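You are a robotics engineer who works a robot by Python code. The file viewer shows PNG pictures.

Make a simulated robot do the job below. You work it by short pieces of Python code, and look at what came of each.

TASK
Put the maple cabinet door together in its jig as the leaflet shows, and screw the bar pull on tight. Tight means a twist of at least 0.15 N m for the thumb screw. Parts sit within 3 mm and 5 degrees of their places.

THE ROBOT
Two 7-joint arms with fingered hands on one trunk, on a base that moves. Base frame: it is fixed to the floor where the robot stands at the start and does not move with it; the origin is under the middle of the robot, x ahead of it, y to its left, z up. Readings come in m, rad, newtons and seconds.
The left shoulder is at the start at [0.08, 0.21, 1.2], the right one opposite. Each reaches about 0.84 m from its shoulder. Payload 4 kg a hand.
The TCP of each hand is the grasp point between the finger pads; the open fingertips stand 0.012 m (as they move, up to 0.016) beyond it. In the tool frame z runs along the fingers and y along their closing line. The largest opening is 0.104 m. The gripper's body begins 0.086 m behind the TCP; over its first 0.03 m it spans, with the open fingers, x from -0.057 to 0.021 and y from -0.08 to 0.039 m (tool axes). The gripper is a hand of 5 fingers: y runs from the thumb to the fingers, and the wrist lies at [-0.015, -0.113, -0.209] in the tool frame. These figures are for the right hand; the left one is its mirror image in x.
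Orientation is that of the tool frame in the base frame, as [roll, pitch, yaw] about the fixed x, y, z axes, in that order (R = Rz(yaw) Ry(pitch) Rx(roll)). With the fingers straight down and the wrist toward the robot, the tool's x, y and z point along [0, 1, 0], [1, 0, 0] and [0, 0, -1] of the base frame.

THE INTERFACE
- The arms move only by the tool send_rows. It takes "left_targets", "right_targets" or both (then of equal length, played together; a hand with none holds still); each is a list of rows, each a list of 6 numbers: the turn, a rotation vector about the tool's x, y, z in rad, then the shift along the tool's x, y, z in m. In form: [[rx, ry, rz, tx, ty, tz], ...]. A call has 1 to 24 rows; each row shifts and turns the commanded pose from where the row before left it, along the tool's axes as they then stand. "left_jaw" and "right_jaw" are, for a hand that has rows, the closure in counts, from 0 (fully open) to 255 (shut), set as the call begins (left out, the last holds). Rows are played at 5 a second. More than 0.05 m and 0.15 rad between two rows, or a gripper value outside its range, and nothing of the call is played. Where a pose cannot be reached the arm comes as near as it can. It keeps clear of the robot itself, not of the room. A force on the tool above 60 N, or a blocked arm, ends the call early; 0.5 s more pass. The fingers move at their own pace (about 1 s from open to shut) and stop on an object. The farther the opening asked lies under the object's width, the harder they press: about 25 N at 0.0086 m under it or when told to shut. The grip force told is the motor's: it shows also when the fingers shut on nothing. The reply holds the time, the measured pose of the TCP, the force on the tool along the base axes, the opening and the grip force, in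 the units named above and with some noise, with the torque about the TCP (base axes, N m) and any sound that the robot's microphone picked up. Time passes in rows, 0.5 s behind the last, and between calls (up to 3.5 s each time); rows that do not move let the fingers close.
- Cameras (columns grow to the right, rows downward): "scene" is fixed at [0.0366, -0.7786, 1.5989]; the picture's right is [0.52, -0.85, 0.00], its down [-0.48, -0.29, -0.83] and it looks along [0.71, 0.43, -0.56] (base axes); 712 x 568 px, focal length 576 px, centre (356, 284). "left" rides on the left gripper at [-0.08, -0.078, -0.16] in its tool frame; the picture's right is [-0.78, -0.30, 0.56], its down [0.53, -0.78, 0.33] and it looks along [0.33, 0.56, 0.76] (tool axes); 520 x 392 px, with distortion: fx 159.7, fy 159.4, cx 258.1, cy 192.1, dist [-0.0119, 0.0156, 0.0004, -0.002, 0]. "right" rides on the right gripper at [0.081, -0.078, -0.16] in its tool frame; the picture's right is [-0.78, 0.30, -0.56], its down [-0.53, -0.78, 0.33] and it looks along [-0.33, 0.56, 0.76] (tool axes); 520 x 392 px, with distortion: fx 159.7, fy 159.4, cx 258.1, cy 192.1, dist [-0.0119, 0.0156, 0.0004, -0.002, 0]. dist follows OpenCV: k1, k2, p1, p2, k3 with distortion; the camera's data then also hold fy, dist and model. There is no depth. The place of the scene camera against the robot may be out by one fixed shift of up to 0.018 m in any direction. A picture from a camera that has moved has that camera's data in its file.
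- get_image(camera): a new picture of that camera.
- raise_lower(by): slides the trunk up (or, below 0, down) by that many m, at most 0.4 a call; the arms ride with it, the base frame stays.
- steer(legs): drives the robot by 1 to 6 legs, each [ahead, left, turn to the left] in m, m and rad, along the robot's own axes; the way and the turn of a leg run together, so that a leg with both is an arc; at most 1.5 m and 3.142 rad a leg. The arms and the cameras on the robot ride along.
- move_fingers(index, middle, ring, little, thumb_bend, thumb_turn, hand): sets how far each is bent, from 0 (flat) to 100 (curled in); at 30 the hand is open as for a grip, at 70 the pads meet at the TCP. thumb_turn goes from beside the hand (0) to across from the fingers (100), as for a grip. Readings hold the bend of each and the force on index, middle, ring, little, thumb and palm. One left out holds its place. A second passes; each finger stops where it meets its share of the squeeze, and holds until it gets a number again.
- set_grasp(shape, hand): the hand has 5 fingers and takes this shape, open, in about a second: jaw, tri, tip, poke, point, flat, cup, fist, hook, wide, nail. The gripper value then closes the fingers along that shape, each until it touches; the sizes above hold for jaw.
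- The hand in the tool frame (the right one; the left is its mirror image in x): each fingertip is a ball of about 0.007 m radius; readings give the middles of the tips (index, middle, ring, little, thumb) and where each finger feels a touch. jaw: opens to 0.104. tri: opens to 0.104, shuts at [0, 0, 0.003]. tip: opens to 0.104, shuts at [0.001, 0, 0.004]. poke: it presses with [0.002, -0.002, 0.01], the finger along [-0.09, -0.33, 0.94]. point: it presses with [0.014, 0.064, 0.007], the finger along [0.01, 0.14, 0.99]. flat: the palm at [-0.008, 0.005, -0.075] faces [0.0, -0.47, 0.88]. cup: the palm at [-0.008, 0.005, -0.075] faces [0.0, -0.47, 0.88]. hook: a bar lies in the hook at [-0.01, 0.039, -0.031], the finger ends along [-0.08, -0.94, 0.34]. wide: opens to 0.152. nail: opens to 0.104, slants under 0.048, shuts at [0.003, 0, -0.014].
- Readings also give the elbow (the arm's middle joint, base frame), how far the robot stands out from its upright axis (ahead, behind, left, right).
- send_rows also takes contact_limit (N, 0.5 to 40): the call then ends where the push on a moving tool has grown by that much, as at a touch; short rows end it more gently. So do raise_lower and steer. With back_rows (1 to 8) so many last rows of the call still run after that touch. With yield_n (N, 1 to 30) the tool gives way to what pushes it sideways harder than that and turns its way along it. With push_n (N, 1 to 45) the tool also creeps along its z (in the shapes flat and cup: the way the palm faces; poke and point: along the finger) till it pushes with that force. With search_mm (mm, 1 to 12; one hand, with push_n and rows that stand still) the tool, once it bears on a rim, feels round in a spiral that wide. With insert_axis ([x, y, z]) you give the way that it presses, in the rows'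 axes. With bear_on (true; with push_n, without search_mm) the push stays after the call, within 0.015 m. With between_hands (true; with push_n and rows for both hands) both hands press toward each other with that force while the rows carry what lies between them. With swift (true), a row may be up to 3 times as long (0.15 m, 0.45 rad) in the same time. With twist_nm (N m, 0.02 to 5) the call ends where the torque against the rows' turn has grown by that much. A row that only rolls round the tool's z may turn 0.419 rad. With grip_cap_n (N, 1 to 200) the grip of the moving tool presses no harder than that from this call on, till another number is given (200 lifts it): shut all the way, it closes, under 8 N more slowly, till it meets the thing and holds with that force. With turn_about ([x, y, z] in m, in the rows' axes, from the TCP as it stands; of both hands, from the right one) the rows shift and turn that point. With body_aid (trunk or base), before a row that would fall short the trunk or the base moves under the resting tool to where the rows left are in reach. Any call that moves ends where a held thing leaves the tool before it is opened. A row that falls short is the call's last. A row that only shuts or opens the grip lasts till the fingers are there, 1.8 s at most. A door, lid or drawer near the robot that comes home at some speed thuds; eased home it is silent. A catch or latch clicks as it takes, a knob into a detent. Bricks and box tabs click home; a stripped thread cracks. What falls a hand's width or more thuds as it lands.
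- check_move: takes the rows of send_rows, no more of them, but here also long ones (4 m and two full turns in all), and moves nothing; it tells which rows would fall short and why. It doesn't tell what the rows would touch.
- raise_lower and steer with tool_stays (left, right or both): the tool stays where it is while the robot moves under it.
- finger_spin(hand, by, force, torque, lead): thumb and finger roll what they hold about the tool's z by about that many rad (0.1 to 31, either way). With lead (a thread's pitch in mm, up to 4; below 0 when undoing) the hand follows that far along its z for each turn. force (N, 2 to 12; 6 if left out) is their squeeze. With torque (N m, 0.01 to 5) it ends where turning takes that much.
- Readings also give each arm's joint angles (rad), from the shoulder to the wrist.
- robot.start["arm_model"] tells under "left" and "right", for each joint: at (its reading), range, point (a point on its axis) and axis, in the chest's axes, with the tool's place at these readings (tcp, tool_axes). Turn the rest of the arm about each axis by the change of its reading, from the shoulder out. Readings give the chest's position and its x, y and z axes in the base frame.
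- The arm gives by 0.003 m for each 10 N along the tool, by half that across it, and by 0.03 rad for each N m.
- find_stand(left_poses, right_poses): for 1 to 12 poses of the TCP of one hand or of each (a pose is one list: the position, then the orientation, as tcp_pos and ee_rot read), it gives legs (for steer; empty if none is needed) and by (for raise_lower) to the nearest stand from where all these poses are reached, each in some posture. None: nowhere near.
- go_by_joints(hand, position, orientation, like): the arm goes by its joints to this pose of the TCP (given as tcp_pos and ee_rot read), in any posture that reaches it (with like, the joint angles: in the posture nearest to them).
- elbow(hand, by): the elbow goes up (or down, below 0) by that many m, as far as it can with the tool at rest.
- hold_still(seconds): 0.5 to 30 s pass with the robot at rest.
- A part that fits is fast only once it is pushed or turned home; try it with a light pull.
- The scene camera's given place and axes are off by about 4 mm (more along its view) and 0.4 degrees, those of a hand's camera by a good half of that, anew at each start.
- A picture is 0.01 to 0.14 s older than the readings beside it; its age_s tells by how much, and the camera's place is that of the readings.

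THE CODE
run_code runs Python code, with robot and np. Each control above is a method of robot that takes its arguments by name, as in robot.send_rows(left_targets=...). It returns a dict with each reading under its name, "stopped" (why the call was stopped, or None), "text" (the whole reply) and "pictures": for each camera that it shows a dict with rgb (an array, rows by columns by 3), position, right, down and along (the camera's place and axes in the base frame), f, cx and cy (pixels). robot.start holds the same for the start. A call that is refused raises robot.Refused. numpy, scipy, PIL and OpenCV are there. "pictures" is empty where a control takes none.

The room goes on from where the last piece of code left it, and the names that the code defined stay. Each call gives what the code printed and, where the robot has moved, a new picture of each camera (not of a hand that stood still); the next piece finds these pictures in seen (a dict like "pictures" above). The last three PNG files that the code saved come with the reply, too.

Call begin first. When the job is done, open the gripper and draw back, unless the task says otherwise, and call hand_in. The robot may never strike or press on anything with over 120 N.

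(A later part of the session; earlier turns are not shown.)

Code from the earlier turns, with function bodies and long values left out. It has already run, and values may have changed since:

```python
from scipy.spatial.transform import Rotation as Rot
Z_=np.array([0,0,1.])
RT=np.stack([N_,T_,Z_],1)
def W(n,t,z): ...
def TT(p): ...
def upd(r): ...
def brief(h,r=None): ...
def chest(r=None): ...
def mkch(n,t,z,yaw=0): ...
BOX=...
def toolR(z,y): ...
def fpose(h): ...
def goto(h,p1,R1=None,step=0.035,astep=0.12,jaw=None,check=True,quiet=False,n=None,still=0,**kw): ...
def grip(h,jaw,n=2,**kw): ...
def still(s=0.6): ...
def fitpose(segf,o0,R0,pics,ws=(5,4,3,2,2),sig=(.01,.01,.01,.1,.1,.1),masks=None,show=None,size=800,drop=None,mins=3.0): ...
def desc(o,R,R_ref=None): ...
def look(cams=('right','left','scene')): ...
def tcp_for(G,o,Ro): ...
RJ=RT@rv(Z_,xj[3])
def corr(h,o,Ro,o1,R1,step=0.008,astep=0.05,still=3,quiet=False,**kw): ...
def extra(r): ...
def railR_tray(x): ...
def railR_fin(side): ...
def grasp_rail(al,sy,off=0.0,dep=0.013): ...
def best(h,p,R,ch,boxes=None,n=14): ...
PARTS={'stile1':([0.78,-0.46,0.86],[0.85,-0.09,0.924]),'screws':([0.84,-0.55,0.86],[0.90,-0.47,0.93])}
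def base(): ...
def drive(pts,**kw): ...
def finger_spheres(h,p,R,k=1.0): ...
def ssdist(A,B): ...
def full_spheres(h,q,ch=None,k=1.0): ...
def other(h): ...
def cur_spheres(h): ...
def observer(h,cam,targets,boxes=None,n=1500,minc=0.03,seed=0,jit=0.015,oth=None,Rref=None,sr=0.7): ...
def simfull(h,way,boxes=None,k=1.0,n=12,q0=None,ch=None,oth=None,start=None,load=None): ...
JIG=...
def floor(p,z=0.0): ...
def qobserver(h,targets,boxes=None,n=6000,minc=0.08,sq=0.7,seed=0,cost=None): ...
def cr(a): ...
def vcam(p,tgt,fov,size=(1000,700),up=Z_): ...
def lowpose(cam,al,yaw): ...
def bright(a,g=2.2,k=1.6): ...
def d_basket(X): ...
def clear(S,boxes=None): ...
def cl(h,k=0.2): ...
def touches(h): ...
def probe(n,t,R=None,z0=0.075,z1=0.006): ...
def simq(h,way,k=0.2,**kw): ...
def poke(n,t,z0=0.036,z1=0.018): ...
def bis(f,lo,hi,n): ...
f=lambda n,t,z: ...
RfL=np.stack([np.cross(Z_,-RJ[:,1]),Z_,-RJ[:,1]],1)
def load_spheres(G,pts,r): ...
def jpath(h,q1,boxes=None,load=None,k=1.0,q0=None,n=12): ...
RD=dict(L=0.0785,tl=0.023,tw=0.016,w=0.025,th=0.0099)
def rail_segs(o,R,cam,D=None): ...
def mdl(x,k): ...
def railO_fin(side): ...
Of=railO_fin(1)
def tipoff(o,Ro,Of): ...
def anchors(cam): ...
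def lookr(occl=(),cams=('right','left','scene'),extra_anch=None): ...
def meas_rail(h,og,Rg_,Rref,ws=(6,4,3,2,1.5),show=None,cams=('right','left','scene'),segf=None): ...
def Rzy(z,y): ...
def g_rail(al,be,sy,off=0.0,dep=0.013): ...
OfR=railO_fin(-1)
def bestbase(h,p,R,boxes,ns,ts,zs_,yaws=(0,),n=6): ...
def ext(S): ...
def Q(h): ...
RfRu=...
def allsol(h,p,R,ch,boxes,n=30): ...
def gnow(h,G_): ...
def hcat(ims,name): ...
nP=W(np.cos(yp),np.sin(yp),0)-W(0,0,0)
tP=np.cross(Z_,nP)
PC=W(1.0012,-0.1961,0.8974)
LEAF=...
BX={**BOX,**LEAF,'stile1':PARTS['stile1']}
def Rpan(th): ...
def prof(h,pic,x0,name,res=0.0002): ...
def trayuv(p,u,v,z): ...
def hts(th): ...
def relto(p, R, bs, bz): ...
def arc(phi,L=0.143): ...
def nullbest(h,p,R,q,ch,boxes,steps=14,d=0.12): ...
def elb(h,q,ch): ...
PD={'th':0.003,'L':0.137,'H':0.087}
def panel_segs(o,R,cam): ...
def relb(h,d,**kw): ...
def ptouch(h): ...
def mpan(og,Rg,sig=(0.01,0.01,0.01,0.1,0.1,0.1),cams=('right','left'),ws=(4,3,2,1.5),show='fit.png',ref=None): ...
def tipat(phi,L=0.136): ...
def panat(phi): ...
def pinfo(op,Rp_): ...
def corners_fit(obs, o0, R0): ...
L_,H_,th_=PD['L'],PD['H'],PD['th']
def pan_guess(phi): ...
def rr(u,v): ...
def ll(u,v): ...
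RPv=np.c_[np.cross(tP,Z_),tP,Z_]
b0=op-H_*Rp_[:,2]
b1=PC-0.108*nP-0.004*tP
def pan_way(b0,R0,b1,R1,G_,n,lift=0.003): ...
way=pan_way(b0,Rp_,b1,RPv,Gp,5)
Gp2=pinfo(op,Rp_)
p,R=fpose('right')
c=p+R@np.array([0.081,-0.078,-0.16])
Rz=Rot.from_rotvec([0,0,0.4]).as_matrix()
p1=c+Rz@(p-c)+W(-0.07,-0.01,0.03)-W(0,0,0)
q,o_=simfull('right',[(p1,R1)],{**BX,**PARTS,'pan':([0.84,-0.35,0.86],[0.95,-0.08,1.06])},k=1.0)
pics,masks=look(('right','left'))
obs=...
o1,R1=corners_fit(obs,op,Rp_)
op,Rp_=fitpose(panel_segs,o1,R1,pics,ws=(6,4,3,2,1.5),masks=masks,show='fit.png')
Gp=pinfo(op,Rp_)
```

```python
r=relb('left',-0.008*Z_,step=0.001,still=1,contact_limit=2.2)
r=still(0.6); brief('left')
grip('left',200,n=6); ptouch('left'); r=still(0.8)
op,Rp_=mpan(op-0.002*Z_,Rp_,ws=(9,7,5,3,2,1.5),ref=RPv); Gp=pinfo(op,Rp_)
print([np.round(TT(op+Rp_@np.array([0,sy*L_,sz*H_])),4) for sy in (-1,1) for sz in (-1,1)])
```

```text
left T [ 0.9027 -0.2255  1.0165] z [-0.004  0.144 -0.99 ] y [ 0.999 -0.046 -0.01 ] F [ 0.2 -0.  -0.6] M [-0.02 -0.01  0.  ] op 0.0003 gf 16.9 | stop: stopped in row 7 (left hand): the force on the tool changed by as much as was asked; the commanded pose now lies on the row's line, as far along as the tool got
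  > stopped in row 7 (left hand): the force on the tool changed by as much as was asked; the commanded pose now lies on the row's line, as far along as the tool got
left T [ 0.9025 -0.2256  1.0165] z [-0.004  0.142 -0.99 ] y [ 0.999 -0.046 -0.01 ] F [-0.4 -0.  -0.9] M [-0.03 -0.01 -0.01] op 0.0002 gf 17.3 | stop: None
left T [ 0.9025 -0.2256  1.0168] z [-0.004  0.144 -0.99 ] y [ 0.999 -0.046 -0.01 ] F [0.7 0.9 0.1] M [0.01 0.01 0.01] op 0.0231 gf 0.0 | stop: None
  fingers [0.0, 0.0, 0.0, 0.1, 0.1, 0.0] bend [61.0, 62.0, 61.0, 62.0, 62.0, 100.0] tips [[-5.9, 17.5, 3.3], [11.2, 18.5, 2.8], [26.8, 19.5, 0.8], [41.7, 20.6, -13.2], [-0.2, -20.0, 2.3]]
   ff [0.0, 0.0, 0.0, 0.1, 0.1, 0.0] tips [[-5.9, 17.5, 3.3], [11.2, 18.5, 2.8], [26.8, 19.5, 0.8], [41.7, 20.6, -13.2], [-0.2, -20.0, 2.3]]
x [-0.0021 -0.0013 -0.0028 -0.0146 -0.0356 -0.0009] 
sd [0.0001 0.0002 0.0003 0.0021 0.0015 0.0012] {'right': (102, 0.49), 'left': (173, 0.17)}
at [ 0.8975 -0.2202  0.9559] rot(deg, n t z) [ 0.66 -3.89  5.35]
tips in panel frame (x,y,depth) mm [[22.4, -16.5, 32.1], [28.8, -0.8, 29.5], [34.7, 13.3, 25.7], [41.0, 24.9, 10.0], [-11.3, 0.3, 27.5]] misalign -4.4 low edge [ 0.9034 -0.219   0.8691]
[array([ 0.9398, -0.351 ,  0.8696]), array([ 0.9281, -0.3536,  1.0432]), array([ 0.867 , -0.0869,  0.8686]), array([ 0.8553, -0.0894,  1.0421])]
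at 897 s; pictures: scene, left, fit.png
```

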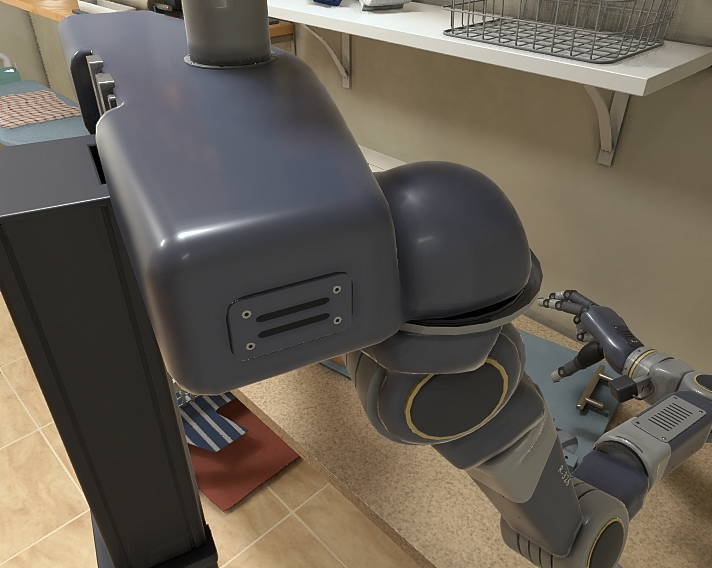

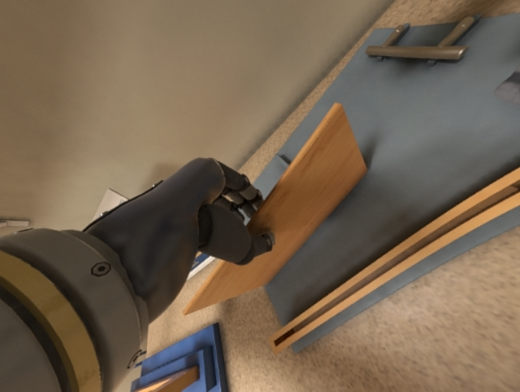

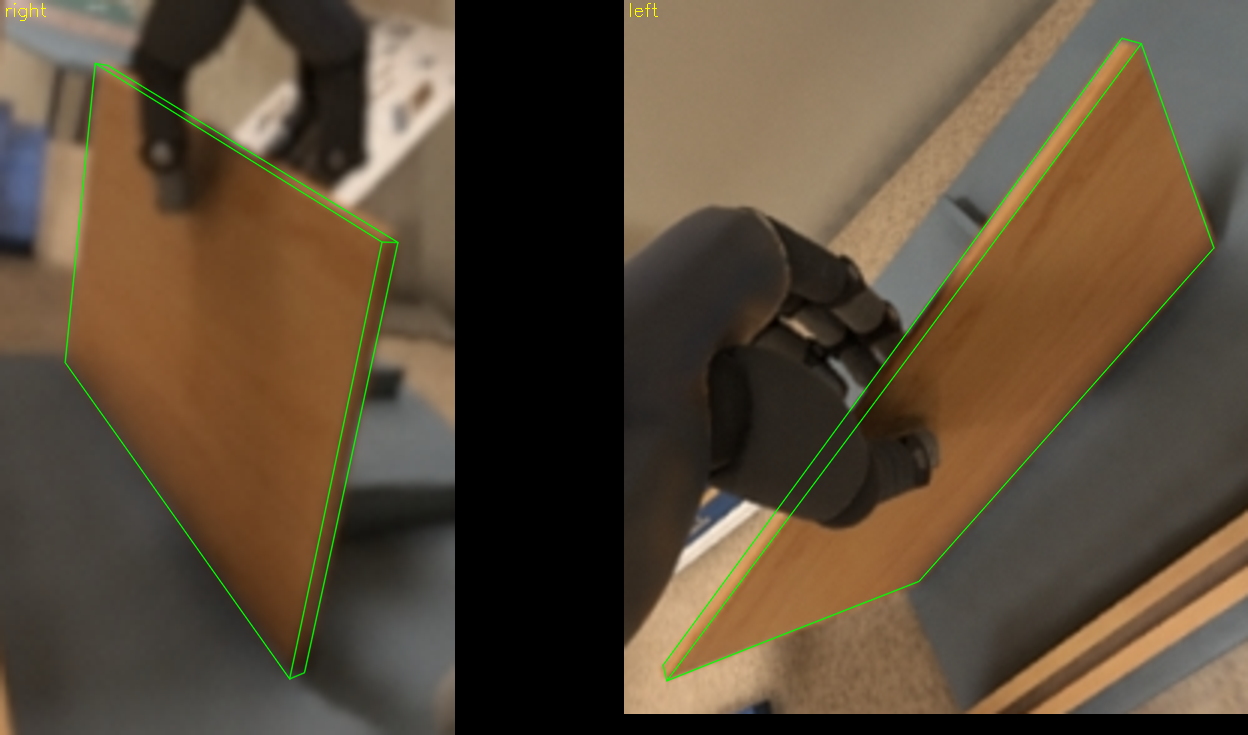

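```python
yw=0.176+np.radians(5.35)
R1=toolR([0,0,-1],[np.cos(yw-0.05),np.sin(yw-0.05),0])
bm=op-H_*Rp_[:,2]; p1=bm-0.002*Rp_[:,1]; p1[2]=1.0175
q,o_=simfull('left',[(p1,R1)],{k:v for k,v in BX.items() if k!='table'},k=0.1,n=5)
goto('left',p1,R1,step=0.004,astep=0.04,still=1,contact_limit=3)
grip('left',255,n=8,grip_cap_n=18); r=still(0.6); ptouch('left')
r=relb('left',0.006*Z_,step=0.002,still=3); ptouch('left')
Rg_=Rot.from_rotvec(Z_*(yw-0.176)).as_matrix()@RPv
op,Rp_=mpan(bm+Z_*(H_+0.006),Rg_,ws=(9,7,5,3,2,1.5),ref=RPv); Gp=pinfo(op,Rp_); print(Gp)
```

```text
sim [ 1.25  1.04 -1.97  2.13  0.27 -1.53  1.53] clear (0.091, 'stile1') other 0.152 err 0.0002 jm 0.44
left T [ 0.9031 -0.2207  1.017 ] z [-0.001 -0.001 -1.   ] y [ 0.976  0.218 -0.002] F [ 1.2 -0.3 -0.2] M [ 0.01 -0.04  0.  ] op 0.0231 gf 0.0 | stop: None
left T [ 0.9026 -0.2206  1.0169] z [-0.004 -0.003 -1.   ] y [ 0.977  0.215 -0.005] F [ 0.1 -0.3  0.7] M [-0.04  0.01 -0.09] op 0.0 gf 18.3 | stop: None
  fingers [10.3, 4.3, 2.9, 1.6, 19.2, 0.1] bend [69.0, 70.0, 70.0, 71.0, 70.0, 100.0] tips [[-5.7, 8.3, 4.0], [10.2, 7.2, 3.1], [26.6, 6.3, 0.3], [41.9, 5.0, -12.0], [0.7, -7.8, 3.3]]
   ff [10.9, 5.0, 2.2, 1.0, 18.6, 0.1] tips [[-3.1, 8.5, 3.1], [10.2, 7.2, 3.1], [27.7, 5.2, 0.3], [41.8, 4.1, -12.9], [0.9, -7.4, 3.1]]
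left T [ 0.9026 -0.2207  1.0232] z [-0.002  0.001 -1.   ] y [ 0.977  0.215 -0.002] F [-1.2  0.2 -1.9] M [ 0.03 -0.02  0.04] op 0.0 gf 18.0 | stop: None
  > left_mean force (n t z) [ 0.28 -0.11 -1.84]
   ff [10.5, 4.8, 1.5, 0.1, 16.7, 0.1] tips [[-5.1, 8.5, 4.6], [11.0, 6.7, 3.6], [28.2, 4.9, -0.4], [42.3, 5.0, -12.8], [-0.9, -7.5, 3.4]]
x [ 0.     -0.0017 -0.0008 -0.0243  0.0004  0.0676] 
sd [0.0002 0.0002 0.0003 0.0028 0.0019 0.0014] {'right': (99, 0.58), 'left': (136, 0.17)}
at [ 0.9034 -0.2207  0.9613] rot(deg, n t z) [-1.39  0.09  9.22]
tips in panel frame (x,y,depth) mm [[6.8, -7.2, 29.8], [7.0, 9.0, 28.4], [7.2, 26.2, 24.0], [8.9, 39.9, 11.2], [-8.6, -1.1, 28.5]] misalign 0.2 low edge [ 0.9034 -0.2228  0.8743]
(array([-0.0002,  0.0007,  0.0619]), array([[ 0.1201,  0.9925,  0.0249],
       [ 0.9927, -0.1202,  0.0032],
       [ 0.0062,  0.0243, -0.9997]]))
at 904 s; pictures: scene, left, fit.png
```

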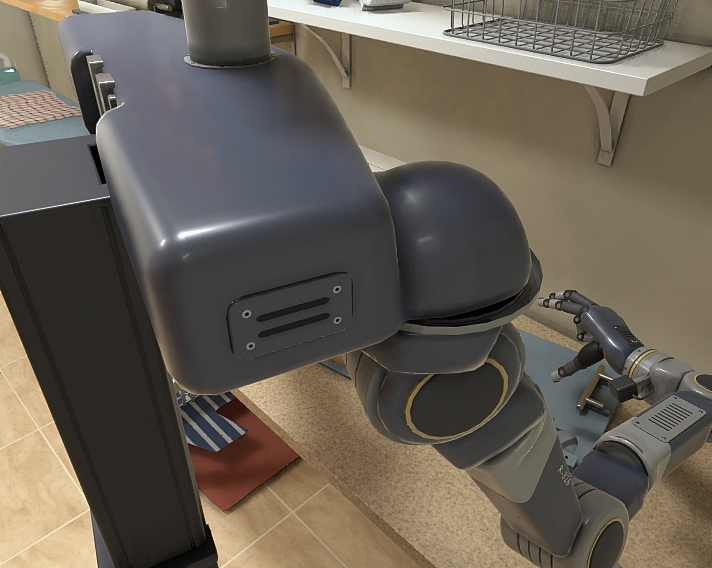

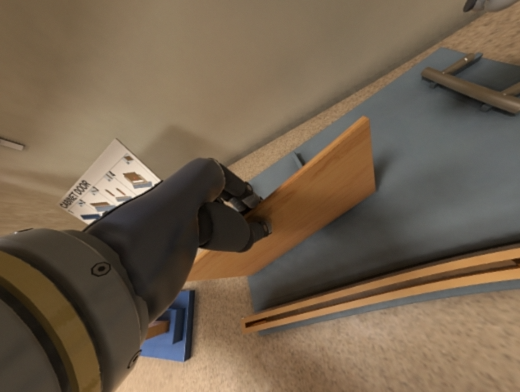

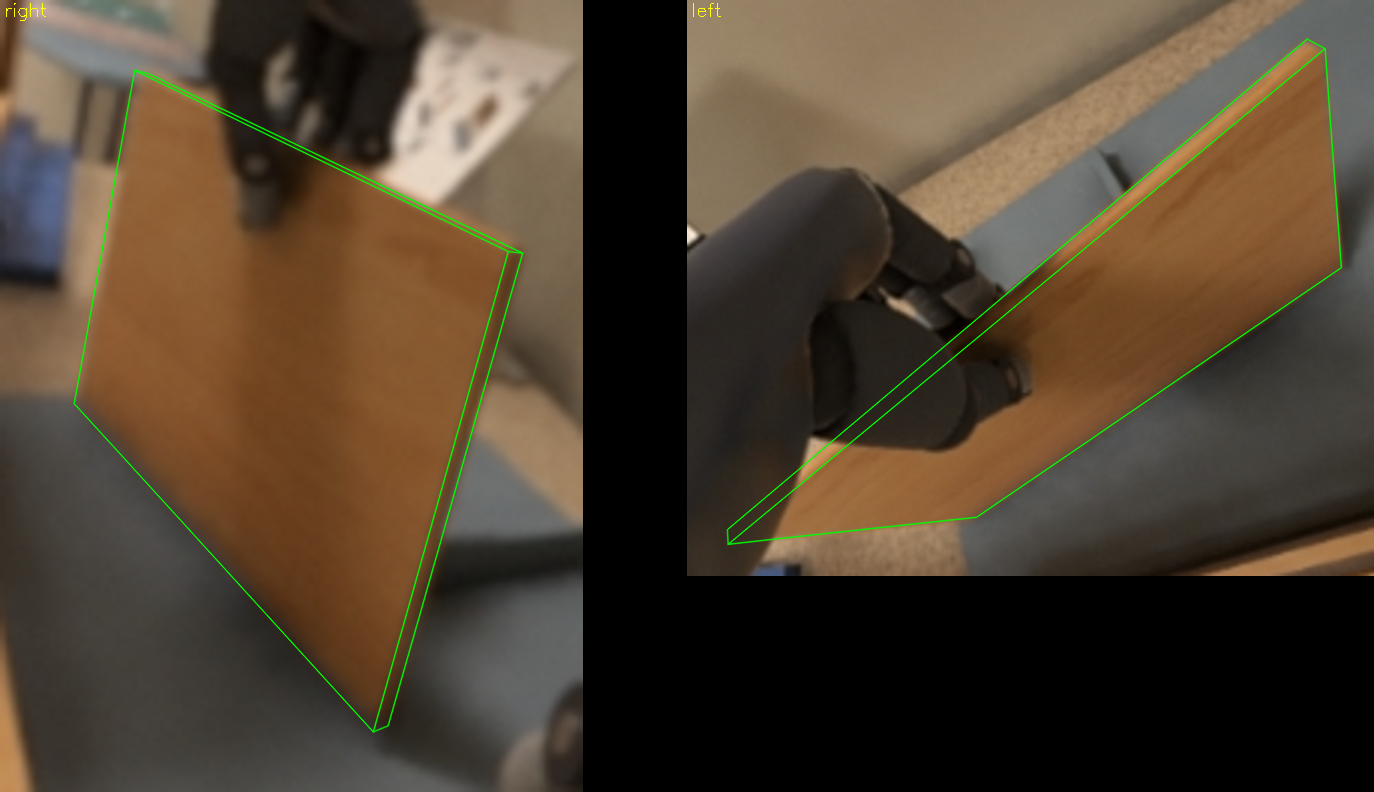

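```python
r=upd(robot.raise_lower(by=0.09)); print(r['stopped'],r['trunk travel left (down, up)']); brief('left')
RPf=RJ@np.c_[[1,0,0],[0,1,0],[0,0,1]]
print(RT.T@RPv)
OPf=W(0.7770,0.3111,0.9325-0.008+0.087)
pf,Rf_=tcp_for(Gp,OPf,RPf); print(TT(pf),(RT.T@Rf_).T)
BXj={**BOX,**LEAF,'rrail':JIG['rrail'],'lrail':JIG['lrail']}
for bs in [(0.15,0.3,0),(0.2,0.2,0),(0.2,0.1,0),(0.25,0.2,0),(0.25,0.1,0),(0.15,0.15,0),(0.25,0.0,0)]:
    ch=mkch(bs[0],bs[1],1.456,bs[2])
    print(bs,[nullbest('left',pf+Z_*dz,Rf_,np.array([0.9,1.2,-1.7,1.5,0.8,-1.4,1.0]),ch,BXj,steps=10) for dz in (0.2,0.0)])
```

```text
None [-0.831, 0.009]
left T [ 0.9029 -0.221   1.1122] z [-0.002  0.001 -1.   ] y [ 0.976  0.218 -0.002] F [-0.9  0.2 -1.6] M [-0.01  0.01 -0.01] op 0.0 gf 18.3 | stop: None
[[ 0.9846 -0.1748  0.    ]
 [ 0.1748  0.9846  0.    ]
 [ 0.      0.      1.    ]]
[0.776  0.3099 1.0734] [[ 0.1182  0.9927  0.0249]
 [ 0.993  -0.1183  0.0032]
 [ 0.0061  0.0243 -0.9997]]
(0.15, 0.3, 0) [(0.66, (0.111, 'woodshelf'), array([ 0.19,  1.48, -1.34,  1.2 ,  0.89, -1.34,  0.87])), (1.0, (0.081, 'lrail'), array([ 0.16,  1.15, -1.56,  1.03,  0.64, -0.97,  1.  ]))]
(0.2, 0.2, 0) [(0.65, (0.111, 'woodshelf'), array([ 0.58,  1.51, -1.42,  1.57,  1.  , -1.32,  0.89])), (0.95, (0.081, 'lrail'), array([ 0.59,  1.  , -1.55,  1.41,  0.5 , -1.05,  0.86]))]
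(0.2, 0.1, 0) [(0.71, (0.111, 'woodshelf'), array([ 0.84,  1.46, -1.37,  1.61,  1.06, -1.26,  0.64])), (1.0, (0.081, 'lrail'), array([ 0.86,  0.95, -1.52,  1.44,  0.6 , -0.98,  0.56]))]
(0.25, 0.2, 0) [(0.61, (0.111, 'woodshelf'), array([ 0.65,  1.5 , -1.42,  1.78,  0.98, -1.4 ,  1.  ])), (0.88, (0.081, 'lrail'), array([ 0.71,  0.95, -1.65,  1.61,  0.42, -1.13,  0.95]))]
(0.25, 0.1, 0) [(0.69, (0.111, 'woodshelf'), array([ 0.95,  1.44, -1.37,  1.82,  1.05, -1.32,  0.73])), (0.86, (0.081, 'lrail'), array([ 1.01,  0.65, -1.38,  1.65,  0.4 , -1.14,  0.37]))]
(0.15, 0.15, 0) [(0.7, (0.111, 'woodshelf'), array([ 0.6 ,  1.46, -1.34,  1.38,  1.02, -1.26,  0.64])), (1.07, (0.081, 'lrail'), array([ 0.59,  1.04, -1.48,  1.21,  0.64, -0.93,  0.65]))]
(0.25, 0.0, 0) [(0.7, (0.111, 'woodshelf'), array([ 1.16,  1.34, -1.27,  1.73,  1.12, -1.31,  0.37])), (0.69, (0.081, 'lrail'), array([ 1.17,  0.62, -1.22,  1.57,  0.57, -1.12, -0.02]))]
at 905 s; pictures: scene, right, left
```

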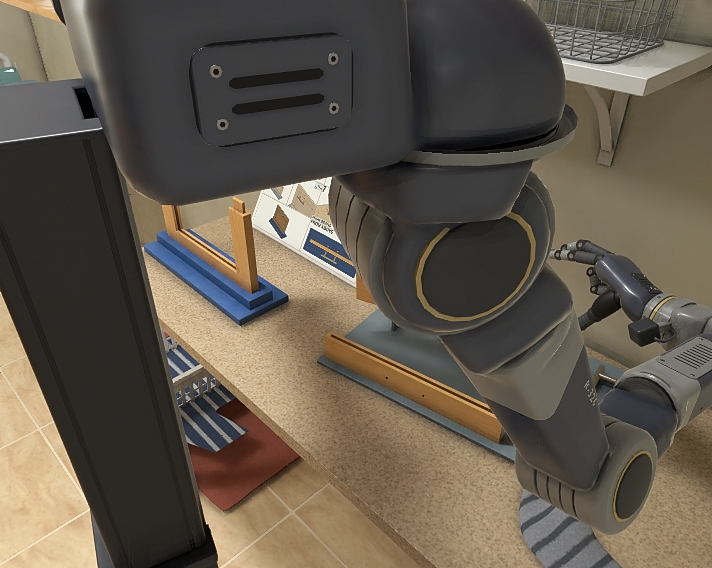

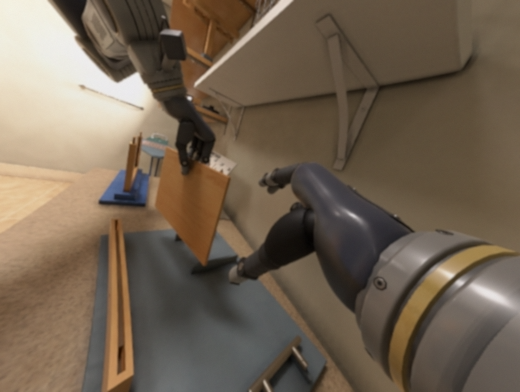

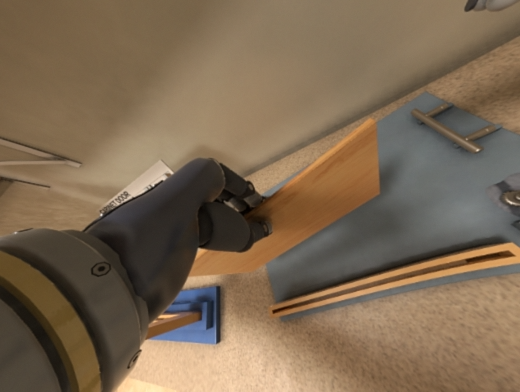

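```python
drive([(0.33,-0.32,0.0)])
ptouch('left')
b=base(); p,R=fpose('right'); c=p+R@np.array([0.081,-0.078,-0.16]); print(TT(c)-[b[0],b[1],0],(RT.T@R).T)
LP=load_spheres(Gp,[[0,y,z] for y in np.linspace(-0.125,0.125,8) for z in np.linspace(-0.075,0.075,5)],0.02)
for yw,cc in ((-0.2,(0.56,-0.26,1.2)),(-0.2,(0.53,-0.26,1.2)),(-0.3,(0.55,-0.22,1.22))):
    Rz=Rot.from_rotvec([0,0,yw]).as_matrix()
    p1=W(b[0]+cc[0],b[1]+cc[1],cc[2])+Rz@(p-c); R1=Rz@R
    print(TT(p1)-[b[0],b[1],0]); q,o_=simfull('right',[(p1,R1)],{**BX,**PARTS},k=1.0)
```

```text
base [ 0.3311 -0.3194 -0.006 ] z 1.4573 None
   left [ 0.7322 -0.0706  1.1128] clear (0.268, 'wshelf') elbow [0.47 0.15 1.31]
   right [ 0.8371 -0.2796  1.1187] clear (0.193, 'wshelf') elbow [ 0.56 -0.57  1.2 ]
   ff [11.7, 4.2, 1.6, 0.7, 18.3, 0.0] tips [[-7.8, 7.0, 4.7], [11.0, 6.7, 3.6], [26.9, 6.0, -0.9], [43.0, 4.9, -12.9], [0.1, -7.2, 4.6]]
[ 0.439  -0.1269  1.195 ] [[-0.945   0.045   0.324 ]
 [ 0.2683  0.6734  0.6888]
 [-0.1872  0.7379 -0.6485]]
[ 0.6593 -0.1098  1.1237]
  sim [ 0.24  1.1  -0.37  0.03  1.84 -1.48 -1.69] clear (0.03, 'brR') other 0.176 err 0.0320 jm 0.00
[ 0.6293 -0.1098  1.1237]
  sim [ 0.25  1.08 -0.37  0.03  1.83 -1.53 -1.7 ] clear (0.04, 'brR') other 0.174 err 0.0116 jm 0.00
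[ 0.6638 -0.0805  1.1437]
  sim [ 0.18  1.11 -0.33  0.03  1.86 -1.39 -1.66] clear (0.006, 'brR') other 0.175 err 0.0076 jm 0.00
at 908 s; pictures: scene, right, left
```

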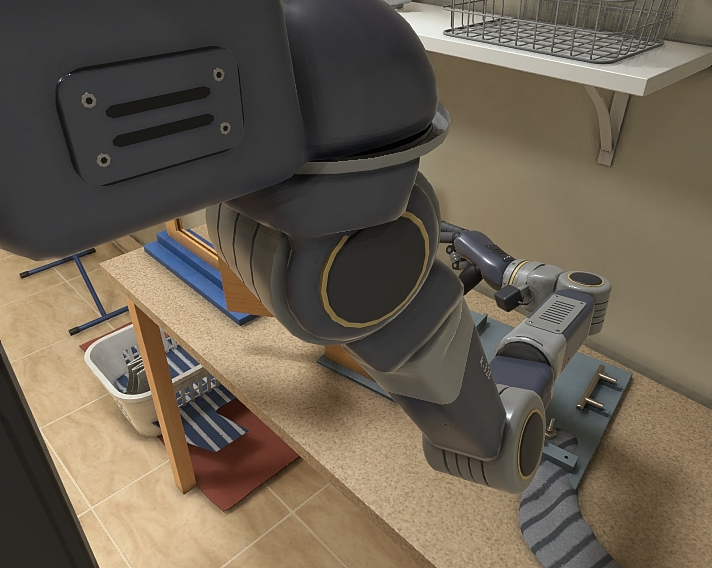

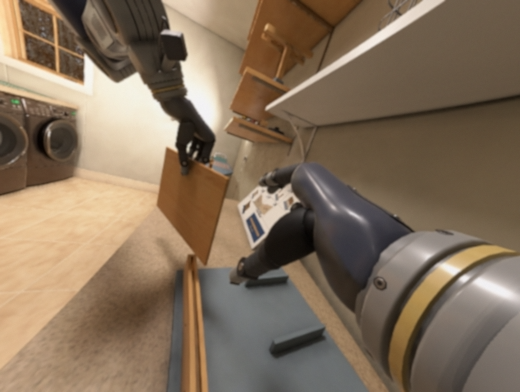

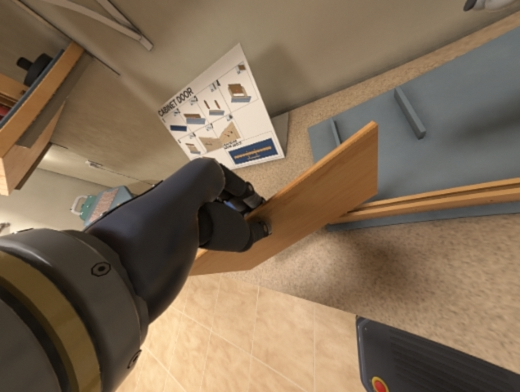

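```python
FBs=(0.26,0.15,0.0)
Rz=Rot.from_rotvec([0,0,-0.2]).as_matrix()
p1=W(b[0]+0.49,b[1]-0.22,1.2)+Rz@(p-c); R1=Rz@R
print(TT(p1)-[b[0],b[1],0]); qr,o_=simfull('right',[(p1,R1)],{**BX,**PARTS},k=1.0)
chF=mkch(FBs[0],FBs[1],1.457,0)
SR=full_spheres('right',qr,chF,1.0); print(clear(SR,{**BXj,**JIG}))
if o_[0,2]<0.002 and o_[0,0]>0.03:
    goto('right',p1,R1)
    pU,RU=relto(pf+Z_*0.205,Rf_,FBs,chest()[0][2]); print(TT(pU))
    q,o_=simfull('left',[(pU,RU)],{**BX,**PARTS,**JIG},k=0.1,load=LP)
```

```text
[ 0.5893 -0.0698  1.1237]
  sim [ 0.29  0.82 -0.39  0.49  1.8  -1.44 -1.51] clear (0.042, 'brR') other 0.170 err 0.0002 jm 0.46
(0.081, 'rrail')
right T [ 0.9187 -0.3887  1.1262] z [-0.038  0.76  -0.649] y [0.395 0.608 0.689] F [ 0.1 -0.1  0.3] M [ 0.02  0.01 -0.02] op 0.102 gf 0.1 | stop: None
[ 0.8491 -0.1625  1.2784]
  sim [ 0.8   1.41 -1.33  1.85  0.97 -1.44  0.85] clear (0.048, 'stile1') other 0.075 err 0.0000 jm 0.43
at 910 s; pictures: scene, right
```

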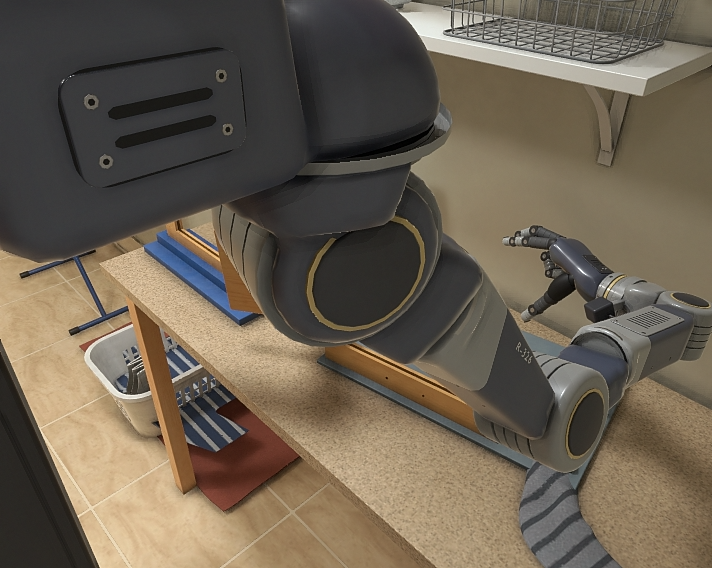

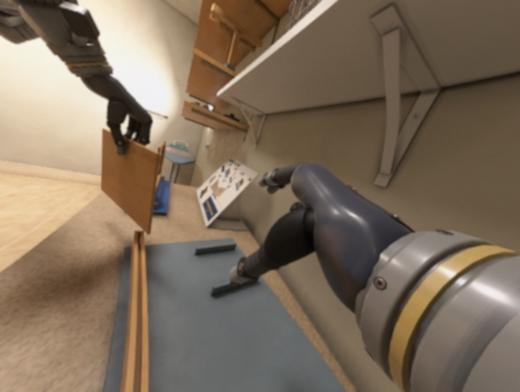

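```python
goto('left',pU,RU,step=0.015,astep=0.05); ptouch('left')
drive([(0.26,-0.2,0),(0.26,0.15,0)],contact_limit=10)
r=still(0.8); ptouch('left')
og,Rg_=gnow('left',Gp); print(TT(og))
op,Rp_=meas_rail('left',og,Rg_,RPf,ws=(8,6,4,3,2,1.5),show='fit.png',segf=panel_segs); Gp=pinfo(op,Rp_)
```

```text
left T [ 0.8472 -0.1637  1.2799] z [ 0.007  0.023 -1.   ] y [ 0.992 -0.125  0.004] F [ 0.5 -0.2 -2.5] M [-0.   -0.02  0.01] op 0.0 gf 17.7 | stop: None
   ff [12.5, 3.3, 1.9, 0.5, 18.2, 0.1] tips [[-8.6, 5.6, 2.6], [9.8, 6.8, 4.4], [27.9, 6.1, 0.3], [43.1, 6.8, -12.2], [-1.0, -9.5, 3.8]]
base [0.2571 0.1568 0.005 ] z 1.4546 None
   left [0.7716 0.3175 1.2788] clear (0.103, 'woodshelf') elbow [0.52 0.59 1.4 ]
   right [0.8449 0.0903 1.1254] clear (0.206, 'wshelf') elbow [ 0.52 -0.12  1.23]
   ff [11.3, 5.0, 1.1, 0.0, 17.1, 0.0] tips [[-3.9, 7.5, 4.3], [9.8, 6.8, 4.4], [26.8, 4.9, 0.6], [42.0, 8.1, -13.0], [0.3, -7.7, 3.6]]
[0.7745 0.3172 1.2172]
  refcam [-0.6 -0.5 -0.1  0.3 -1.1  0.3] 345 0.2
  refcam [ 0.5  1.2  0.2 -1.9  0.5  0.3] 363 0.14
x [-0.0023  0.0017  0.0001  0.0041  0.0132  0.0369] 
sd [0.0001 0.0002 0.0003 0.0032 0.0016 0.001 ] {'right': (72, 0.31), 'left': (136, 0.25), 'scene': (98, 0.28)}
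at [0.7722 0.3188 1.2174] rot(deg, n t z) [0.19 0.8  2.39]
tips in panel frame (x,y,depth) mm [[7.2, -7.6, 29.5], [8.7, 6.1, 29.3], [9.4, 23.1, 25.1], [14.6, 37.3, 11.1], [-7.1, -1.1, 28.9]] misalign 1.0 low edge [0.771  0.3191 1.1304]
at 924 s; pictures: scene, right, left, fit.png
```

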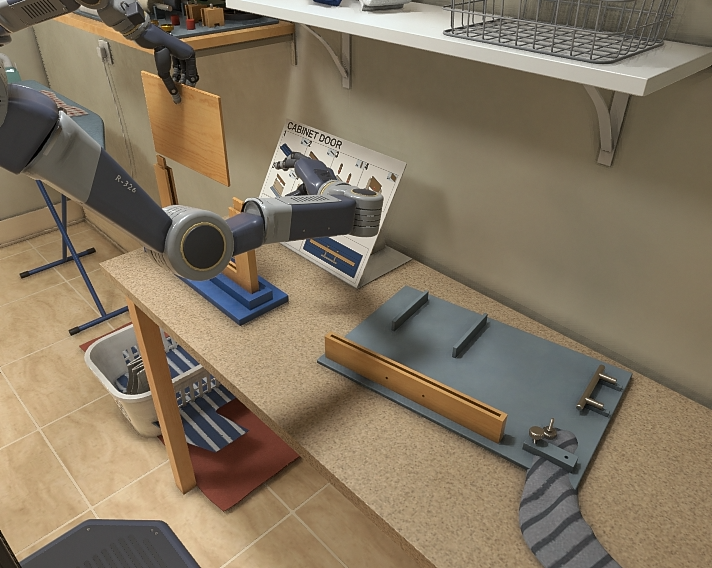

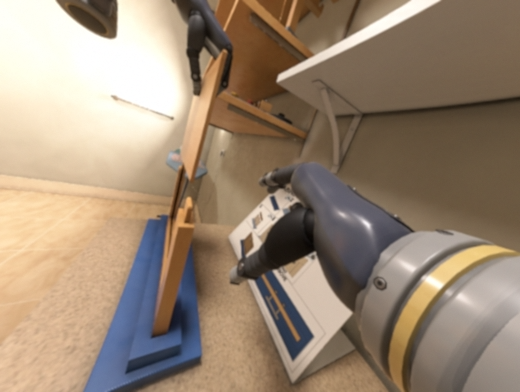

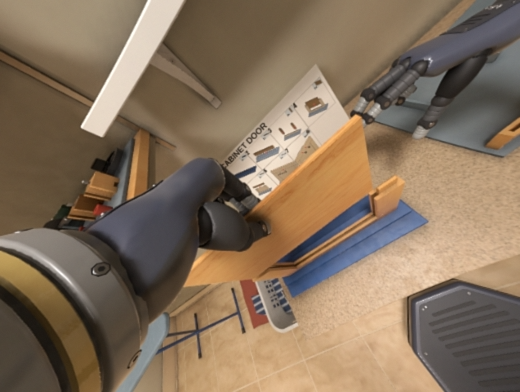

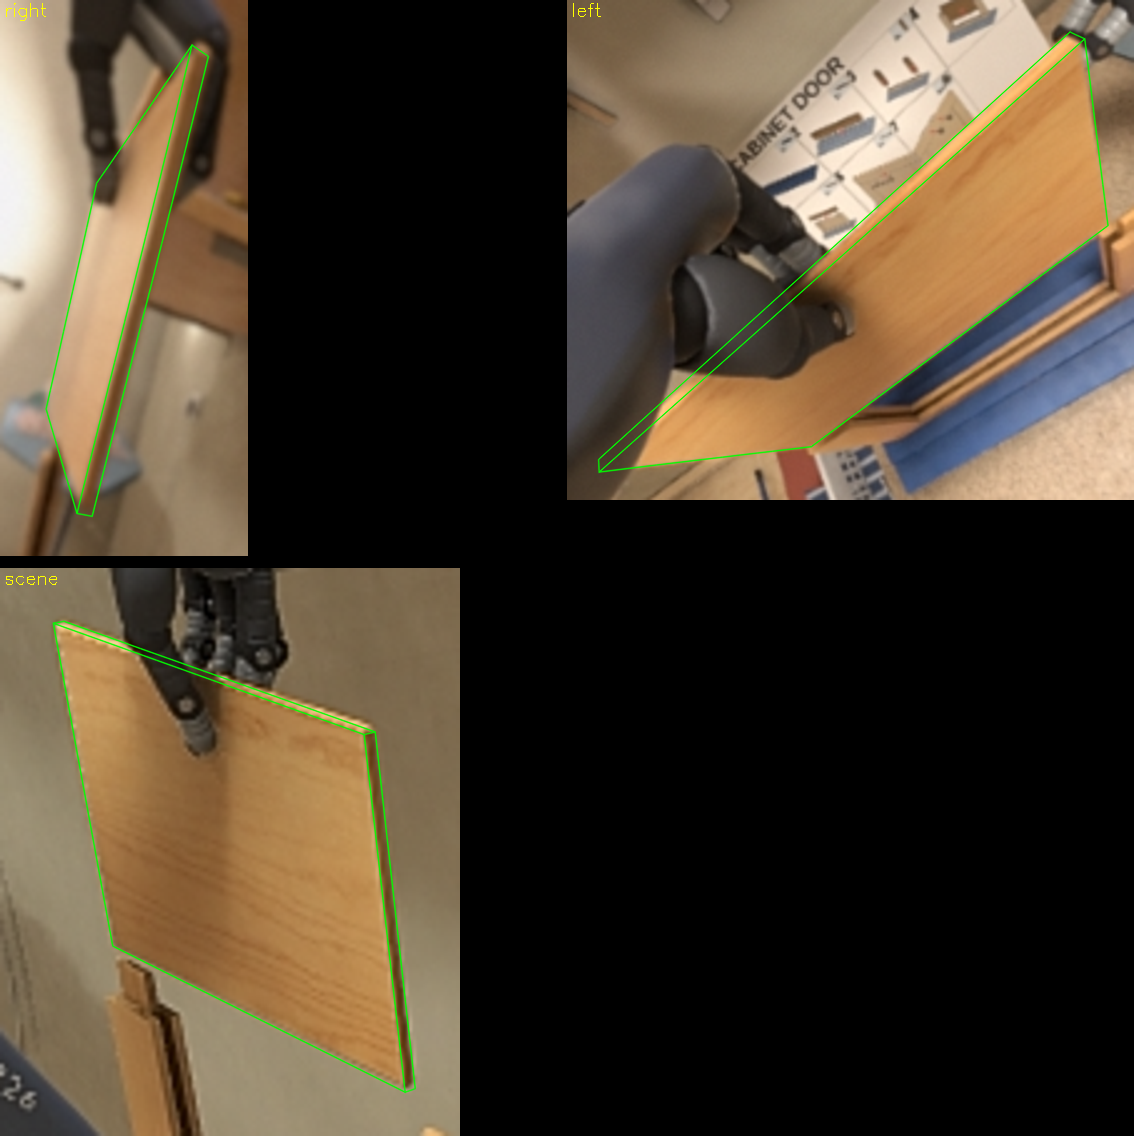

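```python
oL,RL=meas_rail('left',Of,RfL,RfL,ws=(3,2,1.5))
oR,RR=meas_rail('left',OfR+RJ@np.array([0.0008,0.0016,0]),RfRu,RfRu,ws=(3,2,1.5),show='fit.png')
def topof(o_,R_):
    s=np.sign(R_[2,1]); return o_+s*R_[:,1]*RD['L']+R_[:,2]*(RD['w']-0.004)
print('groove tops',TT(topof(oL,RL)),TT(topof(oR,RR)))
def pc(op,Rp_): print('  corners',[np.round(TT(op+Rp_@np.array([0,sy*PD['L'],-PD['H']])),4).tolist() for sy in (1,-1)])
import io,contextlib
def qmeas(*a,**k):
    with contextlib.redirect_stdout(io.StringIO()): return meas_rail(*a,**k)
for i in range(5):
    r=still(0.5)
    op,Rp_=qmeas('left',op,Rp_,RPf,ws=(5,3,2,1.5),segf=panel_segs); desc(op,Rp_,RPf); pc(op,Rp_); ptouch('left')
```

```text
refcam [-0.6 -0.5 -0.1  0.4 -1.   0.4] 321 0.19
  refcam [ 0.4  1.2  0.2 -1.9  0.5  0.3] 343 0.16
x [ 0.0011  0.0006 -0.001   0.     -0.0049  0.0007] 
sd [0.0004 0.001  0.0009 0.0118 0.0047 0.0129] {'right': (58, 0.65), 'left': (67, 0.32), 'scene': (29, 0.17)}
at [0.7772 0.4659 1.01  ] rot(deg, n t z) [ 0.   -0.28  0.04]
  refcam [-0.7 -0.5 -0.2  0.4 -1.2  0.1] 249 0.14
  refcam [ 0.5  1.2  0.2 -1.9  0.5  0.2] 333 0.14
x [-0.0014 -0.0001 -0.0016  0.0002  0.0062  0.0406] 
sd [0.0001 0.0003 0.0004 0.0042 0.0017 0.0061] {'right': (134, 0.33), 'left': (86, 0.48), 'scene': (13, 0.42)}
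at [0.7761 0.1568 1.0094] rot(deg, n t z) [0.01 0.35 2.33]
groove tops [0.7769 0.4447 1.0885] [0.7756 0.178  1.0879]
at [0.7722 0.3188 1.2175] rot(deg, n t z) [0.21 0.83 2.4 ]
  corners [[0.765, 0.456, 1.1311], [0.7769, 0.1822, 1.13]]
   ff [11.4, 5.0, 1.1, 0.0, 17.1, 0.0] tips [[-3.9, 7.5, 4.3], [9.8, 6.8, 4.4], [26.8, 4.9, 0.6], [42.0, 8.1, -13.0], [0.3, -7.7, 3.6]]
at [0.7722 0.3188 1.2175] rot(deg, n t z) [0.24 0.83 2.4 ]
  corners [[0.765, 0.456, 1.1312], [0.7769, 0.1823, 1.1299]]
   ff [11.3, 5.0, 1.1, 0.0, 17.1, 0.0] tips [[-3.9, 7.5, 4.3], [9.8, 6.8, 4.4], [26.8, 4.9, 0.6], [42.0, 8.1, -13.0], [0.3, -7.7, 3.6]]
at [0.7722 0.3188 1.2175] rot(deg, n t z) [0.2  0.81 2.4 ]
  corners [[0.765, 0.456, 1.131], [0.7769, 0.1822, 1.13]]
   ff [11.3, 4.9, 1.1, 0.0, 17.1, 0.0] tips [[-3.9, 7.5, 4.3], [9.8, 6.8, 4.4], [26.8, 4.9, 0.6], [42.0, 8.1, -13.0], [0.3, -7.7, 3.6]]
at [0.7722 0.3188 1.2174] rot(deg, n t z) [0.18 0.83 2.38]
  corners [[0.765, 0.4559, 1.1309], [0.7769, 0.1822, 1.13]]
   ff [11.4, 4.9, 1.1, 0.0, 17.1, 0.1] tips [[-3.9, 7.5, 4.3], [9.8, 6.8, 4.4], [26.8, 4.9, 0.6], [42.0, 8.1, -13.0], [0.3, -7.7, 3.6]]
at [0.7722 0.3188 1.2175] rot(deg, n t z) [0.22 0.82 2.38]
  corners [[0.765, 0.456, 1.1311], [0.7769, 0.1823, 1.13]]
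   ff [11.4, 4.8, 1.3, 0.1, 17.4, 0.0] tips [[-3.9, 7.5, 4.3], [9.8, 6.8, 4.4], [26.8, 4.9, 0.6], [42.0, 8.1, -13.0], [0.3, -7.7, 3.6]]
at 927 s; pictures: scene, fit.png
```

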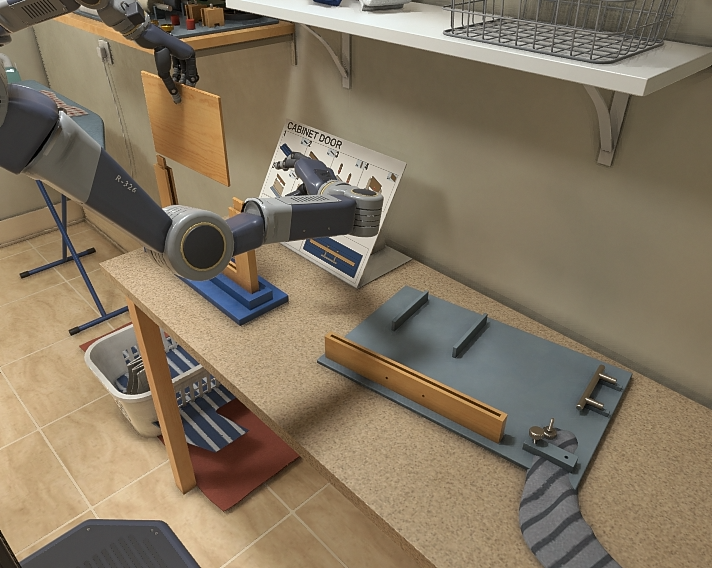

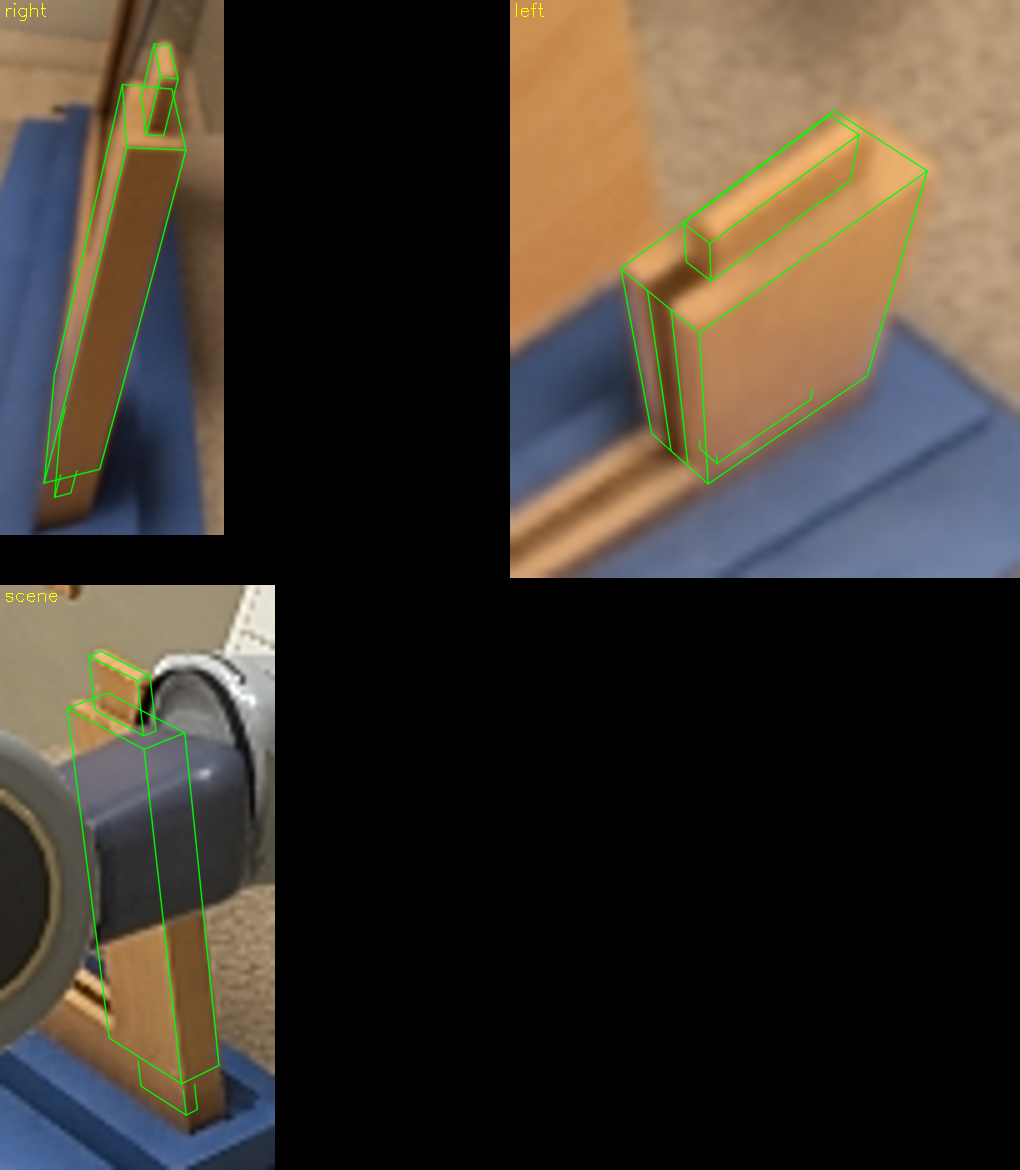

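```python
def ptarget(zb,dn=0,dt=0): return W(0.7769+dn,0.3112+dt,zb+PD['H'])
og=ptarget(1.118)
corr('left',op,Rp_,og,RPf,step=0.003,astep=0.015); r=still(1.0)
op,Rp_=meas_rail('left',og,RPf,RPf,ws=(6,4,3,2,1.5),segf=panel_segs,show='fit.png'); pc(op,Rp_); ptouch('left')
```

```text
left T [0.7759 0.3082 1.2673] z [ 0.016  0.017 -1.   ] y [ 0.988 -0.154  0.014] F [ 0.8  0.  -1.4] M [-0.01  0.03  0.  ] op 0.0 gf 18.1 | stop: None
  > left_mean force (n t z) [-0.05  0.14 -2.06]
  refcam [-0.6 -0.5 -0.1  0.4 -1.1  0.3] 345 0.2
  refcam [-0.2  0.1  0.7  0.3 -0.7  0.5] 360 0.13
x [-0.0012  0.0001 -0.001  -0.0097  0.0195 -0.03  ] 
sd [0.0001 0.0002 0.0003 0.0034 0.0014 0.0009] {'right': (81, 0.38), 'left': (134, 0.23), 'scene': (112, 0.27)}
at [0.7757 0.3113 1.204 ] rot(deg, n t z) [-0.56  1.12 -1.72]
  corners [[0.7778, 0.4474, 1.1157], [0.7701, 0.1736, 1.1184]]
   ff [10.9, 4.2, 1.3, 0.0, 16.3, 0.0] tips [[-6.3, 7.7, 5.0], [9.8, 6.8, 4.4], [27.0, 6.1, -0.6], [42.0, 8.1, -13.0], [0.1, -7.1, 3.7]]
at 930 s; pictures: scene, left, fit.png
```

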